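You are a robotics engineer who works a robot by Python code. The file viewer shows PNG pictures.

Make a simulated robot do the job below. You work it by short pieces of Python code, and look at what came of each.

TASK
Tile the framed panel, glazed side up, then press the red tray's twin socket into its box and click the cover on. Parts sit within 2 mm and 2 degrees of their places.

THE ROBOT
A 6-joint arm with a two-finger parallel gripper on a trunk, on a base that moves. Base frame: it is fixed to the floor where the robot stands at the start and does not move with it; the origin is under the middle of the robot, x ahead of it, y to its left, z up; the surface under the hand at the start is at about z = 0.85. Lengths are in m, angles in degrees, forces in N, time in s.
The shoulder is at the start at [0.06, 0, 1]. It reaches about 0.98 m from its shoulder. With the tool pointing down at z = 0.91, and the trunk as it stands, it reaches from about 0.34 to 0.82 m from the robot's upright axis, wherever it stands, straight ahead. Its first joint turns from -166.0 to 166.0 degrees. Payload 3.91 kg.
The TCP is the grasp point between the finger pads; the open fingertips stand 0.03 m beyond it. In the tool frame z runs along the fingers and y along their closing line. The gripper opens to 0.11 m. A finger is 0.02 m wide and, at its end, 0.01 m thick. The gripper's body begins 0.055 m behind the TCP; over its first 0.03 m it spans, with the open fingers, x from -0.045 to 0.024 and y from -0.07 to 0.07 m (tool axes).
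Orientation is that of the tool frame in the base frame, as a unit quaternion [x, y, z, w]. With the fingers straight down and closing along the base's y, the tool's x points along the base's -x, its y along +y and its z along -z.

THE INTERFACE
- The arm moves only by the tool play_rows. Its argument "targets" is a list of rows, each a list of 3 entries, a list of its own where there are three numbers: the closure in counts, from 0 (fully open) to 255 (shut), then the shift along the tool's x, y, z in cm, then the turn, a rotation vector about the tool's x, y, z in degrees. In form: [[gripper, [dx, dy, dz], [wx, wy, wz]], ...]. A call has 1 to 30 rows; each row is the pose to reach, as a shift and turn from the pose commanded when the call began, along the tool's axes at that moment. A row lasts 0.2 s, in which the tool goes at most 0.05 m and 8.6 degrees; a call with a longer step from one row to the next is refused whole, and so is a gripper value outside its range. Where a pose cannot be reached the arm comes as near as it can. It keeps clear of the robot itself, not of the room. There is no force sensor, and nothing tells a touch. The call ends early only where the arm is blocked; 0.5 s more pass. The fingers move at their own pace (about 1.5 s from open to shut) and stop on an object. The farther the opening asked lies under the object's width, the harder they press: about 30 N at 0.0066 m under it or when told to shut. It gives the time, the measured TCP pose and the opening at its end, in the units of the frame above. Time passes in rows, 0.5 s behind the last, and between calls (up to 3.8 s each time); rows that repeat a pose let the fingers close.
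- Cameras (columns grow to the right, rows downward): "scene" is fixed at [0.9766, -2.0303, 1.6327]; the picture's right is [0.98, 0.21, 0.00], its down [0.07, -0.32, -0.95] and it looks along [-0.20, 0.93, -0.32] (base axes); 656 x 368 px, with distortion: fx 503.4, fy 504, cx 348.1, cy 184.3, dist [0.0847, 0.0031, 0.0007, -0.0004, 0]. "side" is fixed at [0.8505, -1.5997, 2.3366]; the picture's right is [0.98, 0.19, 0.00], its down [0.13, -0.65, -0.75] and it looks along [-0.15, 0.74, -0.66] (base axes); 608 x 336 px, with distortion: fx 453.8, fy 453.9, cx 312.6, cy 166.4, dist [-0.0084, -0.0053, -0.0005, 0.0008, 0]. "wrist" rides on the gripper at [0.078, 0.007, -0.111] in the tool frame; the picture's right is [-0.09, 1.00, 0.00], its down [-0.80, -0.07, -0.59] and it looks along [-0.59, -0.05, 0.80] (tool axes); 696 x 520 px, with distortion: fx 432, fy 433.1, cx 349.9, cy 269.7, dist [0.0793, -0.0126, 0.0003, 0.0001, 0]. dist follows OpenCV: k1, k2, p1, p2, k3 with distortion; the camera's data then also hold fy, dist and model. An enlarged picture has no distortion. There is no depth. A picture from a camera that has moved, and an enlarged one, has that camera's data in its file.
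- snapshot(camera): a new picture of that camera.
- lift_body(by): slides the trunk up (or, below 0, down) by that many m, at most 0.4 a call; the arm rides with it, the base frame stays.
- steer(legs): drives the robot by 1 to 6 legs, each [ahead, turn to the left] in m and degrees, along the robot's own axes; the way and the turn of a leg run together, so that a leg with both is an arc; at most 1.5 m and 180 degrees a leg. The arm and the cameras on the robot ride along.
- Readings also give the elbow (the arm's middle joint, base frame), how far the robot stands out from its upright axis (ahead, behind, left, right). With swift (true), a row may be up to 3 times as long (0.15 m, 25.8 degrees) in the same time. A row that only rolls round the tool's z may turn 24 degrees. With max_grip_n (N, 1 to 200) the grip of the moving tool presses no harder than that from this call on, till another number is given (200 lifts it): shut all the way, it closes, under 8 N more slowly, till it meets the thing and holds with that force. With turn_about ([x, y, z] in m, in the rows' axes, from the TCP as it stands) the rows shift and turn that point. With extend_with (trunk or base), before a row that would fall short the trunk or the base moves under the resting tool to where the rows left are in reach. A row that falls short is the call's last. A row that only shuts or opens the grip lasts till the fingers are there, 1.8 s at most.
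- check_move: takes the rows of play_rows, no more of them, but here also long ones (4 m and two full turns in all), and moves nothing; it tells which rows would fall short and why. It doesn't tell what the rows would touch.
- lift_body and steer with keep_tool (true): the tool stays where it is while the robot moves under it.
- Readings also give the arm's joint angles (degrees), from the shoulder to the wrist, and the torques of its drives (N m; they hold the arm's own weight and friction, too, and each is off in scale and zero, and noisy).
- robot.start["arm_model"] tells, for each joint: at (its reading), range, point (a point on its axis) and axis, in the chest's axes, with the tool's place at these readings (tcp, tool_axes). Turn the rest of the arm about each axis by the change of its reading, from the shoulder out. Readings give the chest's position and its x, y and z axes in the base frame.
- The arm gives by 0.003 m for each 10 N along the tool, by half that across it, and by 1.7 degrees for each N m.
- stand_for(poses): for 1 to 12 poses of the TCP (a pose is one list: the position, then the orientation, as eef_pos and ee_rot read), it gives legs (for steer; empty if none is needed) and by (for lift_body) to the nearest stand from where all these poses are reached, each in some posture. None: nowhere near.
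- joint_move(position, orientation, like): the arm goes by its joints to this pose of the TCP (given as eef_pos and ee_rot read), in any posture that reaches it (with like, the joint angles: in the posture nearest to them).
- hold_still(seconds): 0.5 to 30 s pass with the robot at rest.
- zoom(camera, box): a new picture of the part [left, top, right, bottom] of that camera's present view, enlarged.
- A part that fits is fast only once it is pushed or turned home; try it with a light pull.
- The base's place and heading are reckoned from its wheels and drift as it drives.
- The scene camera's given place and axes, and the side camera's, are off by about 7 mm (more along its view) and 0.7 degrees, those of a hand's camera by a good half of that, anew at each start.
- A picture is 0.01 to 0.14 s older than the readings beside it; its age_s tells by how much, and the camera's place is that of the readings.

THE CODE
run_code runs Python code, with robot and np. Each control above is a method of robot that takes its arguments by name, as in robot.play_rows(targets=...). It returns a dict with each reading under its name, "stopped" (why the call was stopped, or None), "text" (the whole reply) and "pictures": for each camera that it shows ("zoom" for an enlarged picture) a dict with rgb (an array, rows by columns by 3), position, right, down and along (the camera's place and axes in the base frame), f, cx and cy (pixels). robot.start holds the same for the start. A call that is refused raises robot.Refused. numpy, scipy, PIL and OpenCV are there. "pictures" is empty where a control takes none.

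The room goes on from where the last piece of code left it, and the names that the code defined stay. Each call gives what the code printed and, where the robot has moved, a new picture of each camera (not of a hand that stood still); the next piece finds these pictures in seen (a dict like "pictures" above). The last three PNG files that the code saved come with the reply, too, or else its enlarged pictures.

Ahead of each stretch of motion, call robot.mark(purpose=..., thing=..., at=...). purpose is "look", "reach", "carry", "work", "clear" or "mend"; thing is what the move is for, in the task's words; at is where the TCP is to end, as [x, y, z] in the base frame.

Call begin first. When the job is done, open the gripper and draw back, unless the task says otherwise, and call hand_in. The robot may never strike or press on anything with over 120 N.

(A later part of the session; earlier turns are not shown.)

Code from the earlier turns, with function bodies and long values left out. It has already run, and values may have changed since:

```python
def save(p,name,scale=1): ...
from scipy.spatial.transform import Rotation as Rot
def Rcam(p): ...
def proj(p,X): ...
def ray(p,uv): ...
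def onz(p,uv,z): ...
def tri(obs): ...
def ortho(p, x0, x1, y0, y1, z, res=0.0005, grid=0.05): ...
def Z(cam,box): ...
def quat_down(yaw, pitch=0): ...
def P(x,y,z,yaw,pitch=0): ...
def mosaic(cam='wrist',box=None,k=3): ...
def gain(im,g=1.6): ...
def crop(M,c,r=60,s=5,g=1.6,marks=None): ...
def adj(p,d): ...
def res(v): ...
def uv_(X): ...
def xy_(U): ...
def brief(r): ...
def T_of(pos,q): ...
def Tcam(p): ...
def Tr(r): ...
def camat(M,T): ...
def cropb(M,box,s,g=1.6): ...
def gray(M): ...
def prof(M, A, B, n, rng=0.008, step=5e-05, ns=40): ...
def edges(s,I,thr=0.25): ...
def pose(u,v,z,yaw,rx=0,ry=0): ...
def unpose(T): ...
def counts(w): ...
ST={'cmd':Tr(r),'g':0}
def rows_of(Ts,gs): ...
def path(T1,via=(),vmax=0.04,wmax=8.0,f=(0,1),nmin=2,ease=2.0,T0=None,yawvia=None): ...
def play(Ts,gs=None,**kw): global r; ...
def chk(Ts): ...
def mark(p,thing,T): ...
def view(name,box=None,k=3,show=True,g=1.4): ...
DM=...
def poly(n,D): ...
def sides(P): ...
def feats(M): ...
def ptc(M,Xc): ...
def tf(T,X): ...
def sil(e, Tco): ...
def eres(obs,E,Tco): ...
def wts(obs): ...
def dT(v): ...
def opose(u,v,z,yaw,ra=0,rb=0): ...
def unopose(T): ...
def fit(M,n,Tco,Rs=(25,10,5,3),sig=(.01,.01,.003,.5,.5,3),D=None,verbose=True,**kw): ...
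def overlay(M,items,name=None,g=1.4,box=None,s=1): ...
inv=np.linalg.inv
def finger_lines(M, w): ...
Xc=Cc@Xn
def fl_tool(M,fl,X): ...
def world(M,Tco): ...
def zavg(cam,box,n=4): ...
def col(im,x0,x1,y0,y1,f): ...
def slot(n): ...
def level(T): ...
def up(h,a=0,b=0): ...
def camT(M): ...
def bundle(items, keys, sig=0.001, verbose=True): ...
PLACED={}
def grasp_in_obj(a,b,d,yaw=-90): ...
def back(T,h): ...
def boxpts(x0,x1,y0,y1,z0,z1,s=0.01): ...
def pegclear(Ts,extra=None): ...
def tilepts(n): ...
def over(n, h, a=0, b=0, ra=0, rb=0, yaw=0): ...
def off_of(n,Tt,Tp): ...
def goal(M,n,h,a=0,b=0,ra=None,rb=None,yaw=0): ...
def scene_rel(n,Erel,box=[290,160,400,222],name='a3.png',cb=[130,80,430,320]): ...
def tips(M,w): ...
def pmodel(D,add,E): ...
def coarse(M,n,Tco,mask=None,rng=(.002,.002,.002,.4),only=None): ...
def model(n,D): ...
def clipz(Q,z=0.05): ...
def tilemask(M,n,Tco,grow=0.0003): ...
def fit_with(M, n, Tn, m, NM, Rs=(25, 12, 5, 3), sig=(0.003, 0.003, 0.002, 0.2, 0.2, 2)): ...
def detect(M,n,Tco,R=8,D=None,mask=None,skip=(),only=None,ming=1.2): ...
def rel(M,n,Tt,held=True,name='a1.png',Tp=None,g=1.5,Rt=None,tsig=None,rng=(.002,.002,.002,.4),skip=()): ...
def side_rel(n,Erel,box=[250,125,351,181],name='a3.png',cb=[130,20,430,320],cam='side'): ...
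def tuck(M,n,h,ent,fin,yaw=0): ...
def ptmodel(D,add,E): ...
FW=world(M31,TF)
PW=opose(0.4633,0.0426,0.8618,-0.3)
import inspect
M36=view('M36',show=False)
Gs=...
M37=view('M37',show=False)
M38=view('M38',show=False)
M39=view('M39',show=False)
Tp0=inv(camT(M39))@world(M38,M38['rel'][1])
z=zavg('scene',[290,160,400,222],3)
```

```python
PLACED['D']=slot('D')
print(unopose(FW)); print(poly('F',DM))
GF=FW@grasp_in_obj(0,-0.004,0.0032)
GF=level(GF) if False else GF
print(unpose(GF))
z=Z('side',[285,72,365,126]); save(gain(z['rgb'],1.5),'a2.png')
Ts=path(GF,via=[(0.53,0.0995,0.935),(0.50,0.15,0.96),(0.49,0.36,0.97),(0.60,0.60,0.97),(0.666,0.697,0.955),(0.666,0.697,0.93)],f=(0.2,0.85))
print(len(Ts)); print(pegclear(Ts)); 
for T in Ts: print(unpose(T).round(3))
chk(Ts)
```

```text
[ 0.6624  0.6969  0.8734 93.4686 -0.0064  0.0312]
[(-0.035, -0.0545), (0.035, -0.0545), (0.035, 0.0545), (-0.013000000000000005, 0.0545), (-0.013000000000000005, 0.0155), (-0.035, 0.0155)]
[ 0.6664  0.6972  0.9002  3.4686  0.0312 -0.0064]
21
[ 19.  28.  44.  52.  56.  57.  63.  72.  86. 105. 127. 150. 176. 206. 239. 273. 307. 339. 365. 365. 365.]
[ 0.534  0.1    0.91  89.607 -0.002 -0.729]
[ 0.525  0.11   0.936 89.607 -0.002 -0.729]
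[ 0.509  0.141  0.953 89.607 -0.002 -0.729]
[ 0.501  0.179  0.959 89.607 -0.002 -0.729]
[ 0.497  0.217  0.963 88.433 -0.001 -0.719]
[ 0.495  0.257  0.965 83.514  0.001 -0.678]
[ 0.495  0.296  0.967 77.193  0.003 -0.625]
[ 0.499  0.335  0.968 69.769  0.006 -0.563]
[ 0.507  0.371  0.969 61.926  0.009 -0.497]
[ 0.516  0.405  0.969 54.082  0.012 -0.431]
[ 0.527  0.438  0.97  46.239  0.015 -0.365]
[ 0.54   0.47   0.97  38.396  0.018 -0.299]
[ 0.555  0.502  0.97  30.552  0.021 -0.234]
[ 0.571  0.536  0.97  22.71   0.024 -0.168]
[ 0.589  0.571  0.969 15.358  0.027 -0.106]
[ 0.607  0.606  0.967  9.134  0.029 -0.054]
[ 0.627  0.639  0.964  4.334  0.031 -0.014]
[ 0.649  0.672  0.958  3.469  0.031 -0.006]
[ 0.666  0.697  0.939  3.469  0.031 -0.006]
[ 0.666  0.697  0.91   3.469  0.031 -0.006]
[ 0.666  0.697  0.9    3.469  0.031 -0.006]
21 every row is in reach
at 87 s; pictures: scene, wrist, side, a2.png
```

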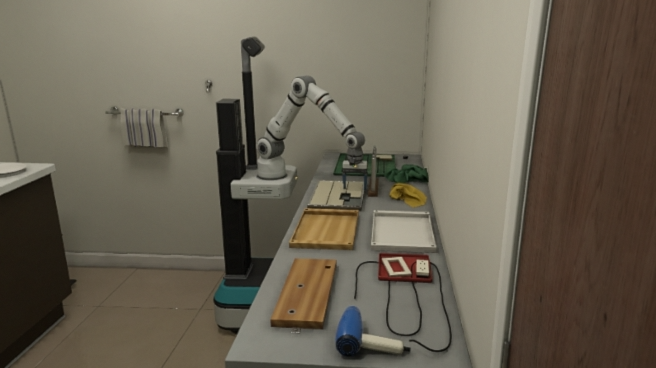

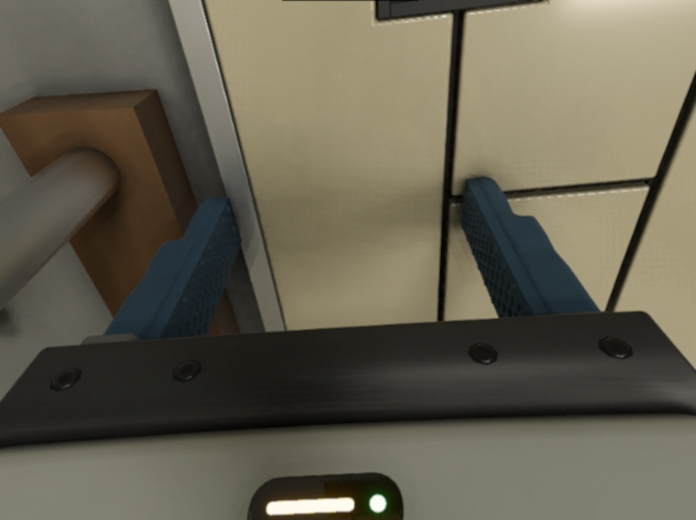

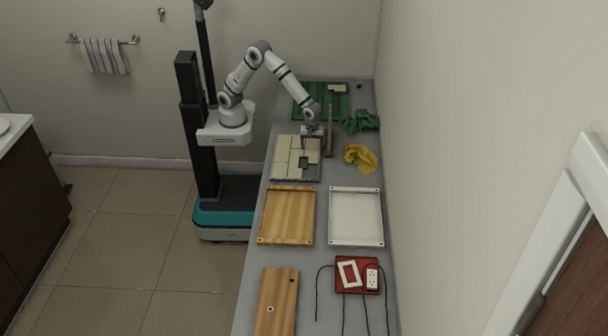

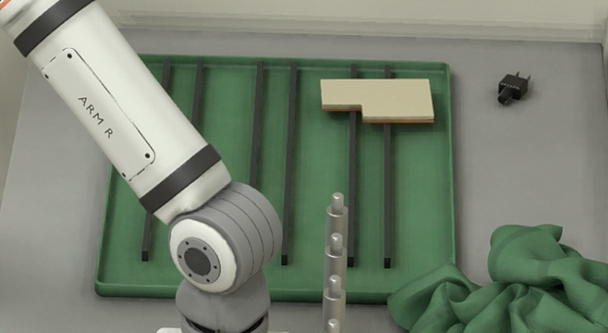

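```python
mark('reach','corner-notched half tile',GF)
play(Ts,counts(0.086))
M40=view('M40',show=False)
Tt=inv(camT(M40))@FW
Tt=coarse(M40,'F',Tt,None,(.004,.004,.003,1.5)) if False else Tt
Tt,ot=fit(M40,'F',Tt,Rs=(25,10,4,2.5),sig=(.004,.004,.004,1,1,2))
overlay(M40,[('F',Tt,ot)],'a1.png',g=1.5)
print(unopose(world(M40,Tt)), 'in tool',((Xc@Tt)[:3,3]*1000).round(2), Rot.from_matrix((Xc@Tt@grasp_in_obj(0,0,0))[:3,:3]).as_rotvec(degrees=True))
```

```text
cmd  [ 0.6664  0.6972  0.9002  3.4686  0.0312 -0.0064]
read [ 0.6655  0.6966  0.9009  3.5799 -0.0122  0.114 ] w 0.0855 t 91.3
q [-26.9, 48.1, 0.0, 68.7, 0.0, 63.3, 25.3] tau [-0.11, -20.69, 0.17, -6.73, 0.02, -0.11, -0.12] chest [-0.0376, 0.3706, 1.0002]
M40 cam in tool [ 0.076   0.0072 -0.1127] [-27.5761 -30.0617  91.6193] tool by cam [ 0.6673  0.697   0.9026  3.5519 -0.1179  0.1602]
F fit: 0t[128]-0.07/+0.04 1t[183]-0.02/-0.07 2b[84]+0.04/+0.04 3t[66]-0.07/-0.10 4b[32]-0.07/-0.08 5t[122]+0.13/-0.02
[ 0.6635  0.6955  0.8731 93.4166 -0.2622  0.1243] in tool [ 3.02 -1.47 27.09] [ 0.0932 -0.2556  0.052 ]
at 91 s; pictures: scene, wrist, side, a1.png
```

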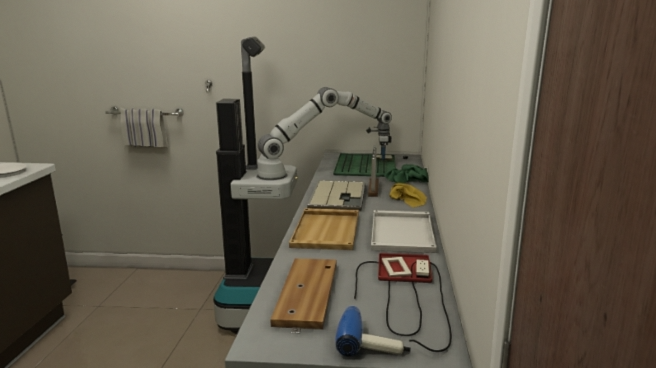

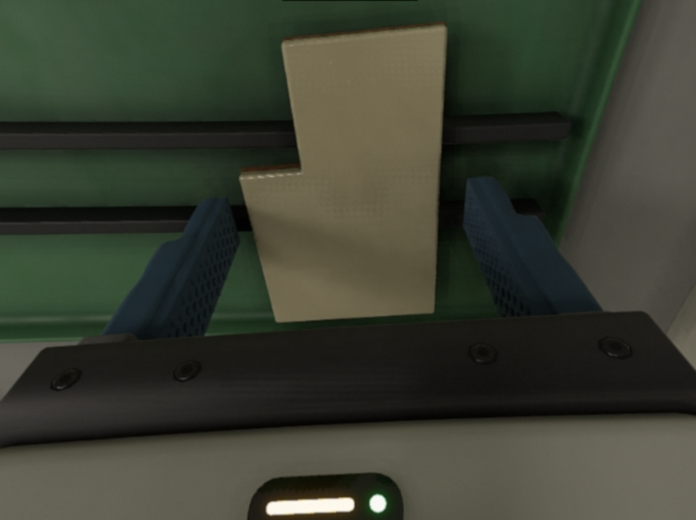

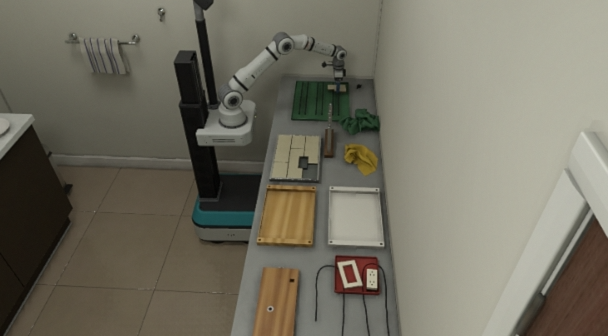

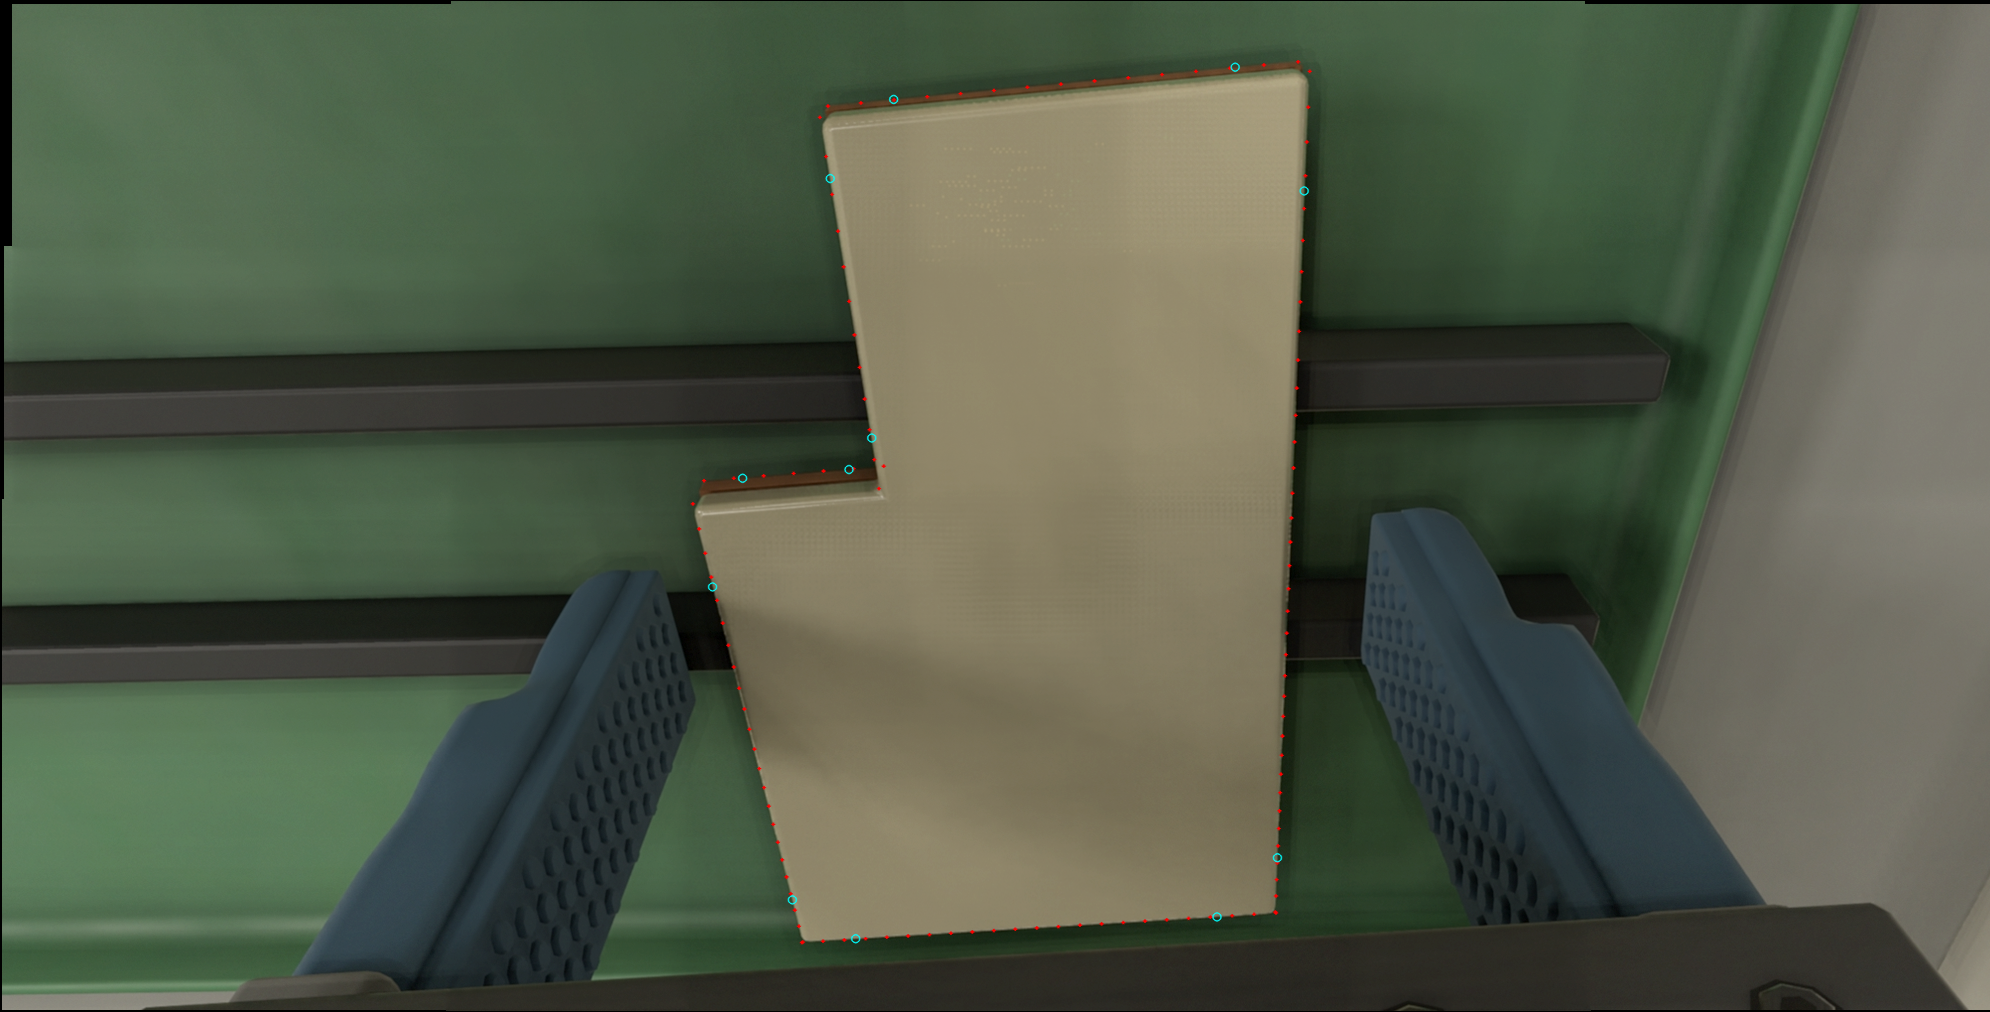

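```python
G=ST['cmd'].copy(); W=np.eye(4); W[:3,3]=[-0.0012,-0.0016,0.0003]; G=G@W
play([G,G.copy()],counts(0.063))
M41=view('M41',show=False)
Tt,ot=fit(M41,'F*',inv(camT(M41))@world(M40,Tt),Rs=(15,6,3,2),sig=(.002,.002,.002,.6,.6,1))
overlay(M41,[('F',Tt,ot)],'a1.png',g=1.5)
print(unopose(world(M41,Tt)), 'in tool',((Xc@Tt)[:3,3]*1000).round(2), Rot.from_matrix((Xc@Tt@grasp_in_obj(0,0,0))[:3,:3]).as_rotvec(degrees=True))
TtF=Tt
```

```text
cmd  [ 0.6677  0.6957  0.8999  3.4686  0.0312 -0.0064]
read [ 0.6668  0.6951  0.9004  3.5799 -0.0122  0.114 ] w 0.0696 t 91.7
q [-26.7, 48.2, 0.0, 68.7, 0.0, 63.2, 25.1] tau [-0.11, -20.32, 0.21, -6.85, -0.08, 0.03, -0.11] chest [-0.0375, 0.3706, 1.0002]
M41 cam in tool [ 0.0767  0.008  -0.1126] [-27.5077 -30.2281  91.6996] tool by cam [ 0.668   0.6959  0.9021  3.4205 -0.0057  0.1097]
F* fit: 0t[128]-0.08/+0.04 1t[192]-0.00/-0.06 2b[84]+0.04/+0.04 3t[66]-0.07/-0.09 4b[32]-0.07/-0.07 5t[122]+0.12/-0.01
[ 0.664   0.6958  0.8735 93.4039 -0.2115  0.1683] in tool [ 3.7   0.41 26.32] [ 0.1373 -0.2049  0.0647]
at 92 s; pictures: scene, wrist, side, a1.png
```

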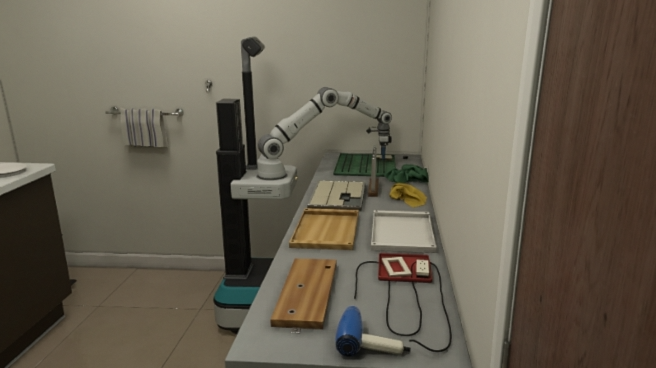

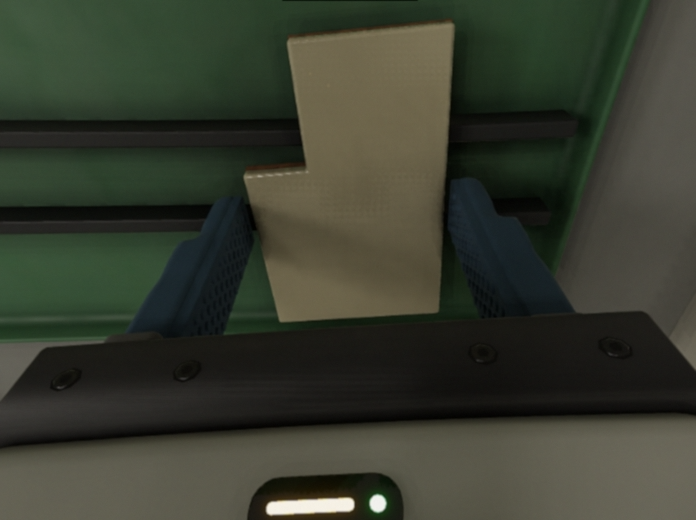

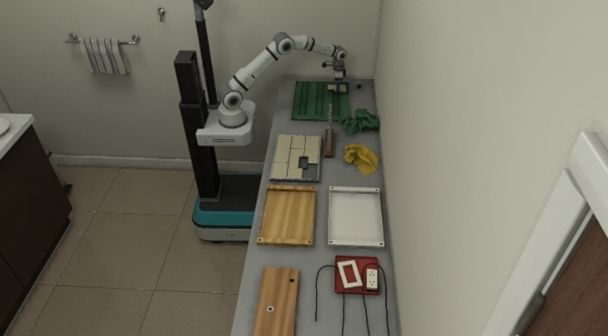

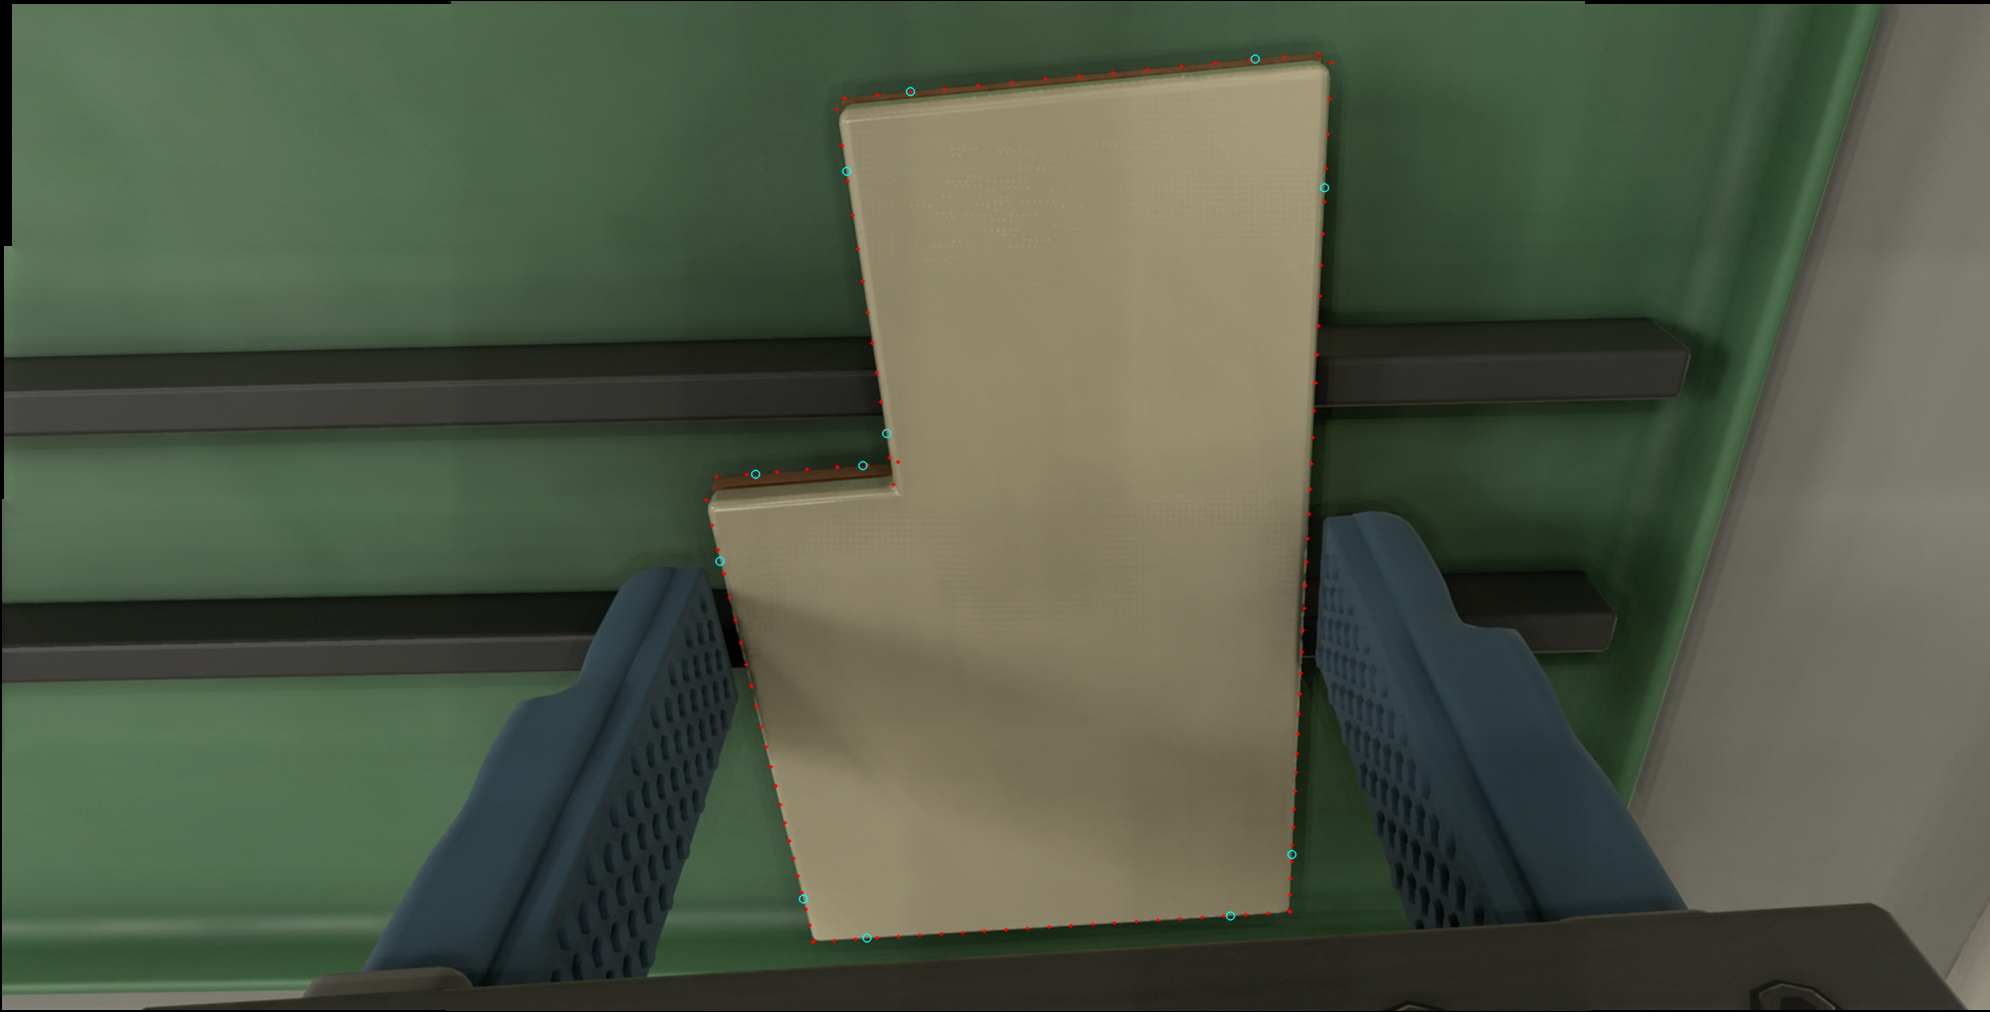

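```python
M42=view('M42',show=False)
Tt,ot=fit(M42,'F*',TtF,Rs=(6,3,2),sig=(.002,.002,.002,.6,.6,1))
overlay(M42,[('F',Tt,ot)],'a1.png',g=1.5)
print(unopose(world(M42,Tt)), 'in tool',((Xc@Tt)[:3,3]*1000).round(2), Rot.from_matrix((Xc@Tt@grasp_in_obj(0,0,0))[:3,:3]).as_rotvec(degrees=True))
TtF=Tt
print(M42.get('age_s'), M41.get('age_s'))
H=PW@over('F',0.0115,0,0)@inv(Xc@TtF); print(unpose(H))
pH=unpose(H)
Ts=path(H,via=[(0.6677,0.6957,0.925),(0.66,0.68,0.955),(0.56,0.55,0.965),(0.475,0.38,0.965),(0.47,0.10,0.96),(0.49,-0.02,0.955),(pH[0],pH[1],0.945),(pH[0],pH[1],0.925)],f=(0.08,0.55))
ex=tf(Xc@TtF,tilepts('F'))
print(len(Ts)); print(pegclear(Ts,ex))
for T in Ts: print(unpose(T).round(3))
chk(Ts)
```

```text
M42 cam in tool [ 0.0767  0.008  -0.1126] [-27.5077 -30.2281  91.6996] tool by cam [ 0.668   0.6959  0.9021  3.4205 -0.0057  0.1097]
F* fit: 0t[128]-0.08/+0.04 1t[192]-0.00/-0.07 2b[84]+0.04/+0.04 3t[66]-0.07/-0.09 4b[32]-0.07/-0.08 5t[124]+0.12/-0.01
[ 0.664   0.6958  0.8736 93.4036 -0.2038  0.1732] in tool [ 3.7   0.41 26.31] [ 0.1421 -0.1973  0.0651]
None None
[  0.5352  -0.0736   0.9071 -90.2349  -0.1422   0.1972]
27
[363. 357. 328. 298. 264. 238. 219. 200. 182. 168. 157. 134. 112.  96.  80.  80.  81.  81.  81.  79.  77.  75.  84.  79.  68.  68.  68.]
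[ 0.668  0.695  0.91   3.469  0.031 -0.006]
[ 0.664  0.689  0.938  3.469  0.031 -0.006]
[ 0.645  0.661  0.954  2.813  0.03  -0.005]
[ 0.621  0.63   0.959 -2.914  0.019  0.007]
[  0.598   0.599   0.961 -10.406   0.006   0.024]
[  0.579   0.571   0.963 -18.231  -0.009   0.041]
[  0.562   0.545   0.964 -26.057  -0.023   0.058]
[  0.547   0.519   0.964 -33.883  -0.038   0.075]
[  0.533   0.494   0.965 -41.709  -0.052   0.092]
[  0.52    0.469   0.965 -49.535  -0.067   0.109]
[  0.507   0.443   0.965 -57.361  -0.081   0.126]
[  0.497   0.414   0.965 -65.187  -0.096   0.143]
[  0.489   0.383   0.965 -73.013  -0.11    0.16 ]
[  0.481   0.346   0.964 -80.805  -0.125   0.177]
[  0.476   0.308   0.964 -87.385  -0.137   0.191]
[  0.473   0.269   0.963 -90.235  -0.142   0.197]
[  0.472   0.23    0.962 -90.235  -0.142   0.197]
[  0.472   0.19    0.962 -90.235  -0.142   0.197]
[  0.472   0.151   0.961 -90.235  -0.142   0.197]
[  0.473   0.112   0.96  -90.235  -0.142   0.197]
[  0.476   0.073   0.959 -90.235  -0.142   0.197]
[  0.481   0.034   0.957 -90.235  -0.142   0.197]
[  0.49   -0.003   0.955 -90.235  -0.142   0.197]
[  0.507  -0.039   0.951 -90.235  -0.142   0.197]
[  0.531  -0.068   0.943 -90.235  -0.142   0.197]
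[  0.535  -0.074   0.917 -90.235  -0.142   0.197]
[  0.535  -0.074   0.907 -90.235  -0.142   0.197]
27 every row is in reach
at 92 s; pictures: scene, wrist, side, a1.png
```

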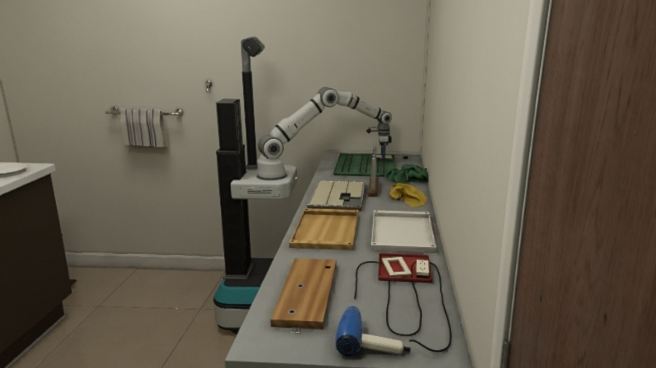

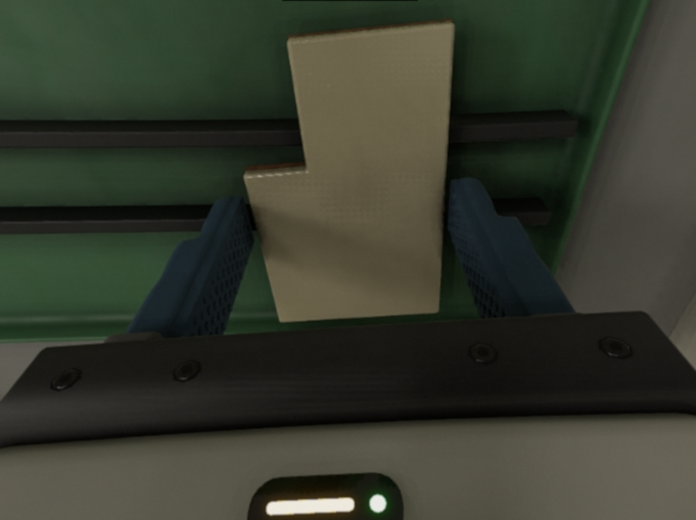

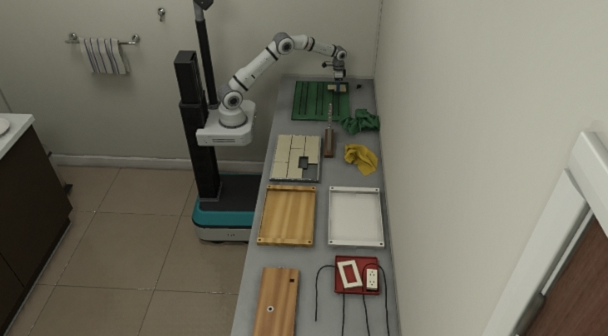

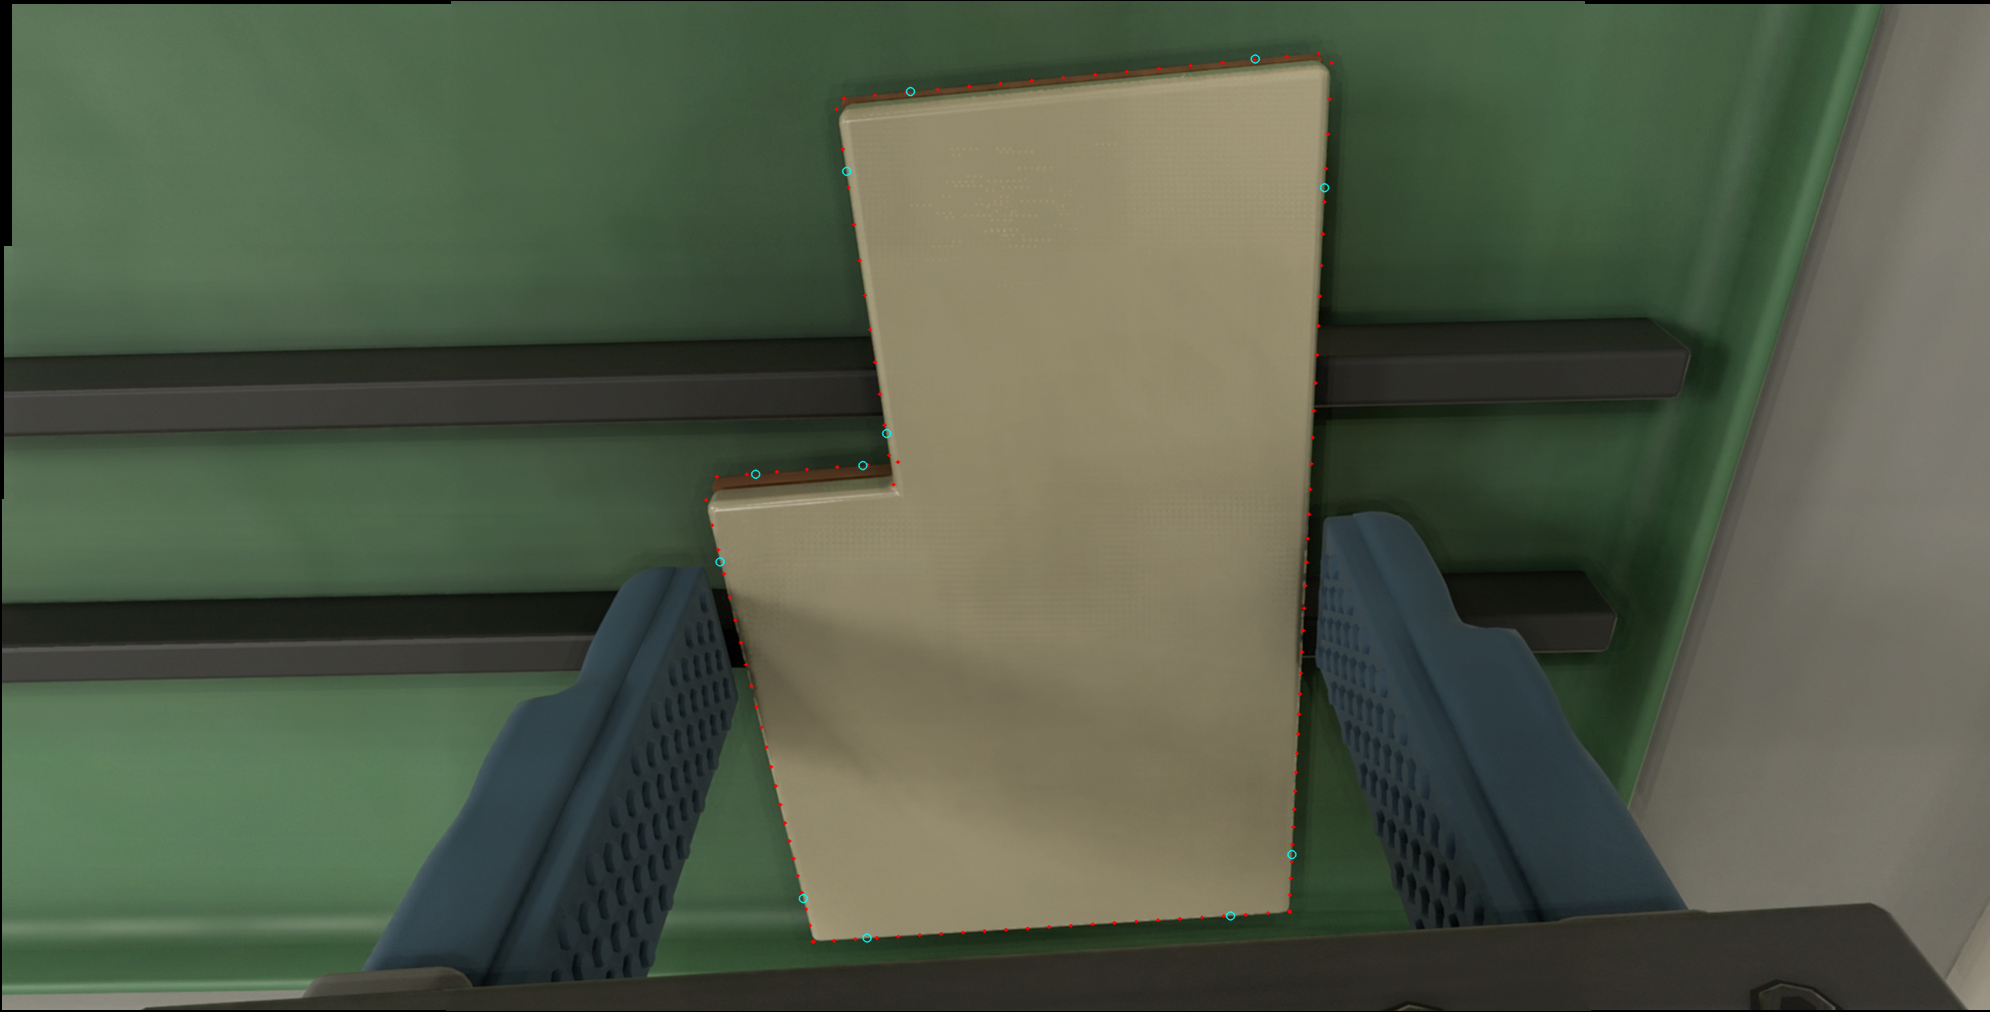

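```python
mark('carry','corner-notched half tile into the far-right field',PW@over('F',0.0053,0,0)@inv(Xc@TtF))
play([ST['cmd'].copy()]+Ts)
M43=view('M43',show=False)
Tt,Tp,e=rel(M43,'F',TtF,Tp=inv(camT(M43))@PW,Rt=(6,3,2),tsig=(.001,.001,.001,.5,.3,.3),rng=(.003,.003,.003,.5))
print(tips(M43,0.07))
```

```text
cmd  [  0.5352  -0.0736   0.9071 -90.2349  -0.1422   0.1972]
read [  0.5363  -0.0752   0.9065 -90.1572   0.0749   0.0868] w 0.0693 t 97.7
q [46.4, 43.3, 0.0, 76.9, 0.0, 59.9, 45.5] tau [0.35, -19.62, 0.14, -7.56, -0.07, -0.05, -0.12] chest [-0.0376, 0.3706, 1.0002]
M43 cam in tool [ 0.0793  0.0068 -0.1129] [-27.5857 -30.171   91.384 ] tool by cam [  0.5363  -0.074    0.9084 -89.9994   0.0999   0.0459]
F* fit: 0t[128]+0.01/+0.04 2b[84]-0.02/-0.02 3t[66]+0.02/-0.03 4b[33]+0.10/+0.04 5t[93]+0.08/-0.08
Pc fit: fr0f[25]-0.01/-0.10 fr1f[6]+0.05/+0.02 fo0t[178]-0.16/+0.01 fo1t[121]-0.05/+0.00 bi0f[66]-0.10/+0.04 bi1t[83]-0.08/+0.00 TE0t[37]+0.27/-0.03 TE7t[198]+0.11/-0.07 TB0t[104]-0.03/+0.01 TD0t[84]-0.00/-0.05
tile off its place: a,b,z mm [ 0.29  1.5  11.64] ra,rb,yaw [-0.87 -0.48  0.43] | in tool [ 4.29  0.3  25.34] 
 panel(cmd) [ 0.4634  0.0419  0.863  -0.5354  0.2498 -0.084 ] panel(cam) [ 0.4633  0.0408  0.8616 -0.57    0.0967  0.1575]
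[[  36.95 -114.87   14.45]
 [  27.95 -114.91   14.44]
 [ 108.95 -114.49   14.52]
 [ 117.95 -114.44   14.53]]
at 98 s; pictures: scene, wrist, side, a1.png
```

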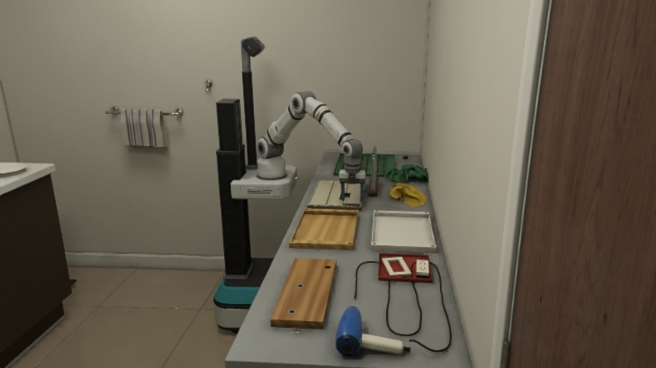

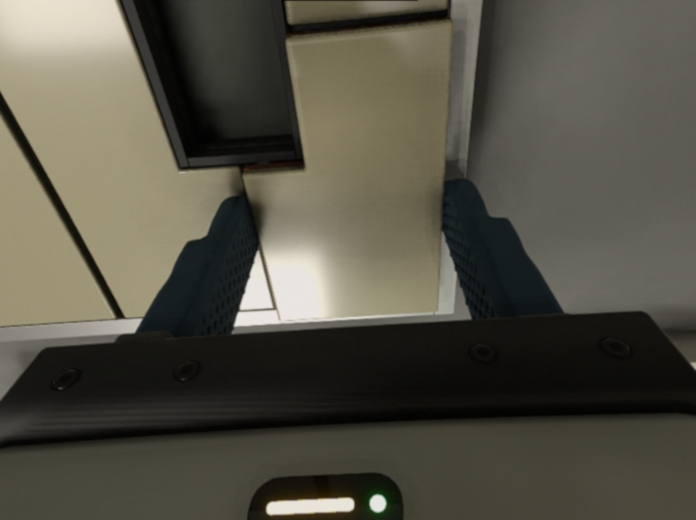

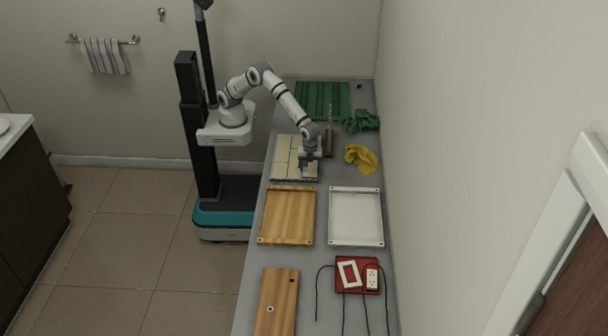

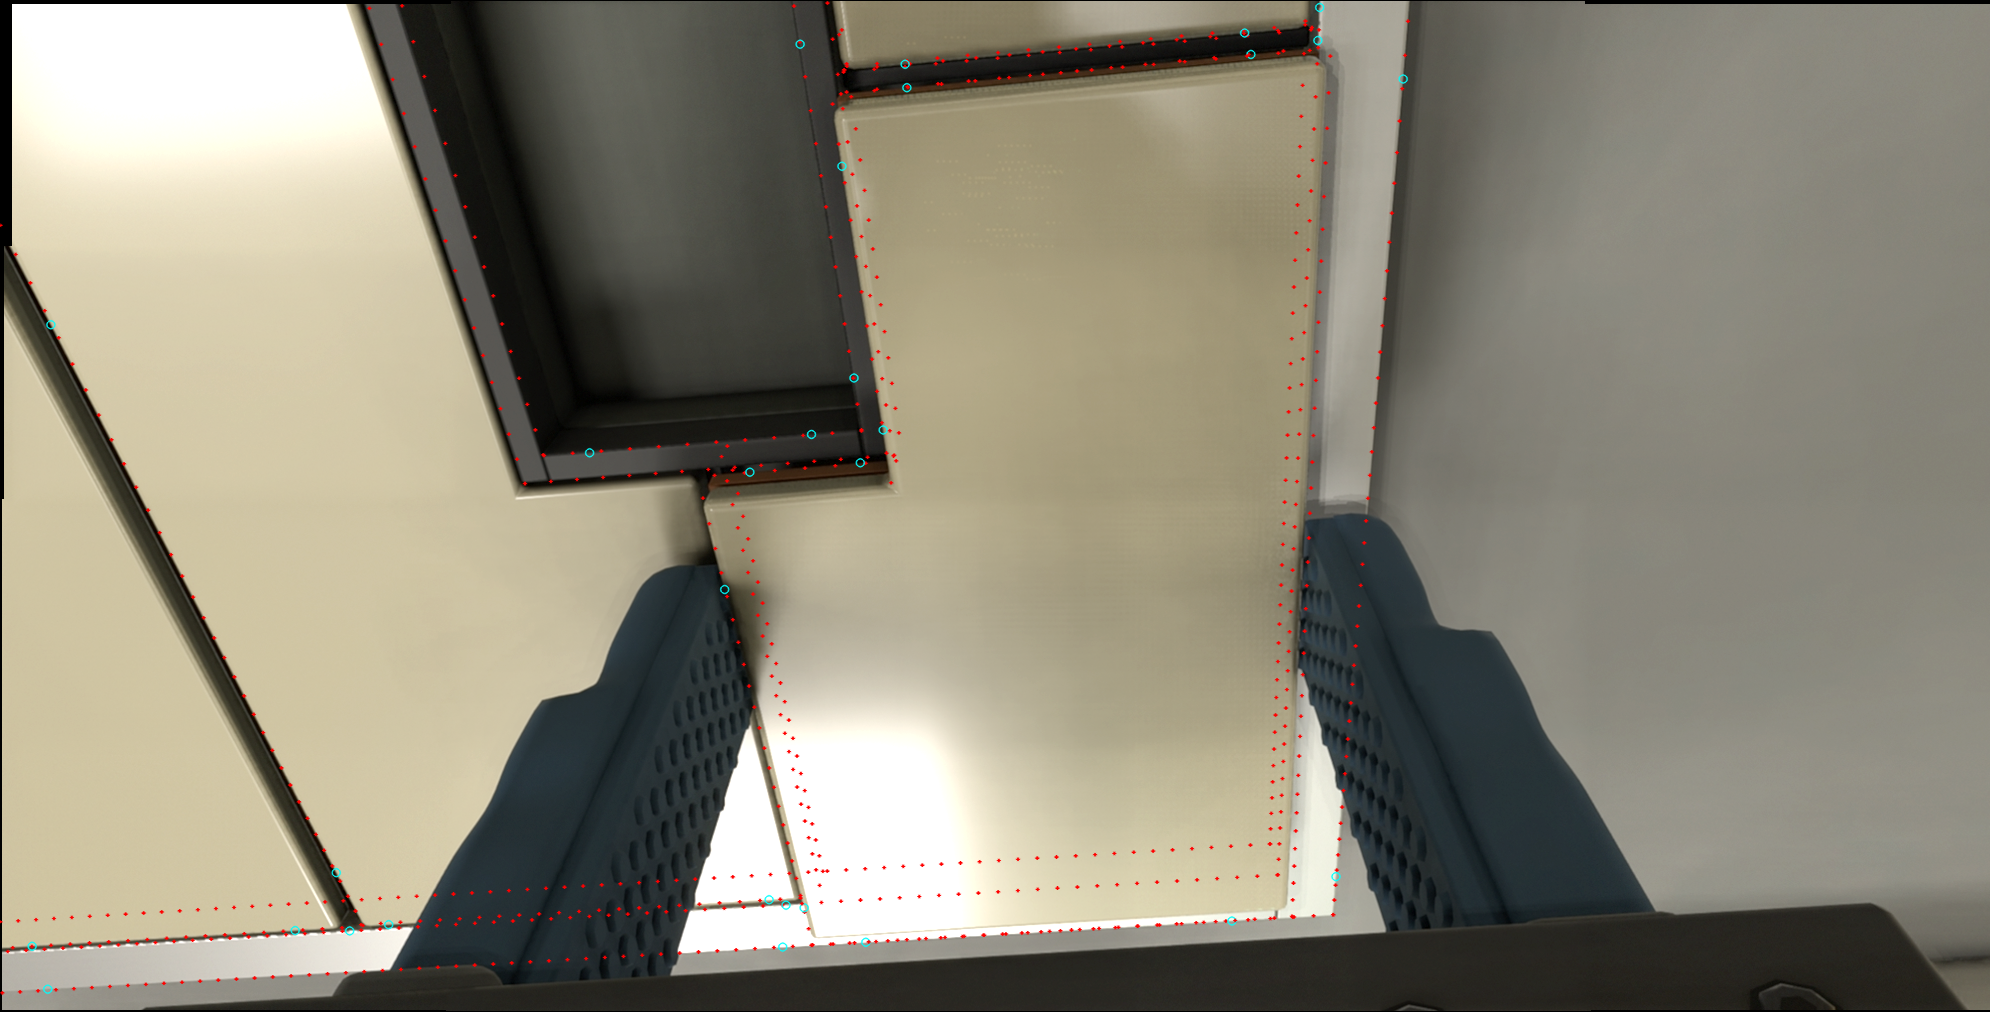

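```python
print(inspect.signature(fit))
Tt1,ot=fit(M43,'F*',TtF,Rs=(4,2.5,2),sig=(.0003,.0003,.0003,.2,.2,.2),skip=('0t',))
print(((Xc@Tt1)[:3,3]*1000).round(2), Rot.from_matrix((Xc@Tt1@grasp_in_obj(0,0,0))[:3,:3]).as_rotvec(degrees=True))
Tt,Tp,e=rel(M43,'F',Tt1,Tp=M43['rel'][1],Rt=(2,1.5))
print(((Xc@Tt)[:3,3]*1000).round(2), Rot.from_matrix((Xc@Tt@grasp_in_obj(0,0,0))[:3,:3]).as_rotvec(degrees=True))
im=overlay(M43,[('F',Tt,M43['obs'][0])],'a2.png',box=[660,400,1400,980],s=2,g=1.0)
print(tips(M43,0.07))
```

```text
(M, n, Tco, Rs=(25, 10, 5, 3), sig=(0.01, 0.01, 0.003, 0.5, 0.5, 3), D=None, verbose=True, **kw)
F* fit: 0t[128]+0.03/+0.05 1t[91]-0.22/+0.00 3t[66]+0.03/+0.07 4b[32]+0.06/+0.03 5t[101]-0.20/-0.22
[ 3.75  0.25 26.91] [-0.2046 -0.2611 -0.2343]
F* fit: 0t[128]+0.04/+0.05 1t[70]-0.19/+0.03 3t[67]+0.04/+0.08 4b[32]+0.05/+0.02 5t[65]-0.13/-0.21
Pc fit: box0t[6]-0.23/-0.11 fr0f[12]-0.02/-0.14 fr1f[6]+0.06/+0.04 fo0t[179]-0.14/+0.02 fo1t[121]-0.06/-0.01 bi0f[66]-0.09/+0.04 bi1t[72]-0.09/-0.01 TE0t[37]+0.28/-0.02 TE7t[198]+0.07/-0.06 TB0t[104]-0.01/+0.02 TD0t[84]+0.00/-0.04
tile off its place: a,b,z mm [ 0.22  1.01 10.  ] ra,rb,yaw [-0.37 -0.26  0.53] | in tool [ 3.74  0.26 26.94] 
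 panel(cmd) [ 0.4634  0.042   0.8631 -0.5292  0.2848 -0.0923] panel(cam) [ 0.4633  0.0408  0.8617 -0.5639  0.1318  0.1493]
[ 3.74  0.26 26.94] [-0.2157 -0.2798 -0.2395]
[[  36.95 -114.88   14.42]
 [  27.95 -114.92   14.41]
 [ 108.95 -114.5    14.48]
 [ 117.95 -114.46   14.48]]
at 98 s; pictures: a1.png, a2.png
```

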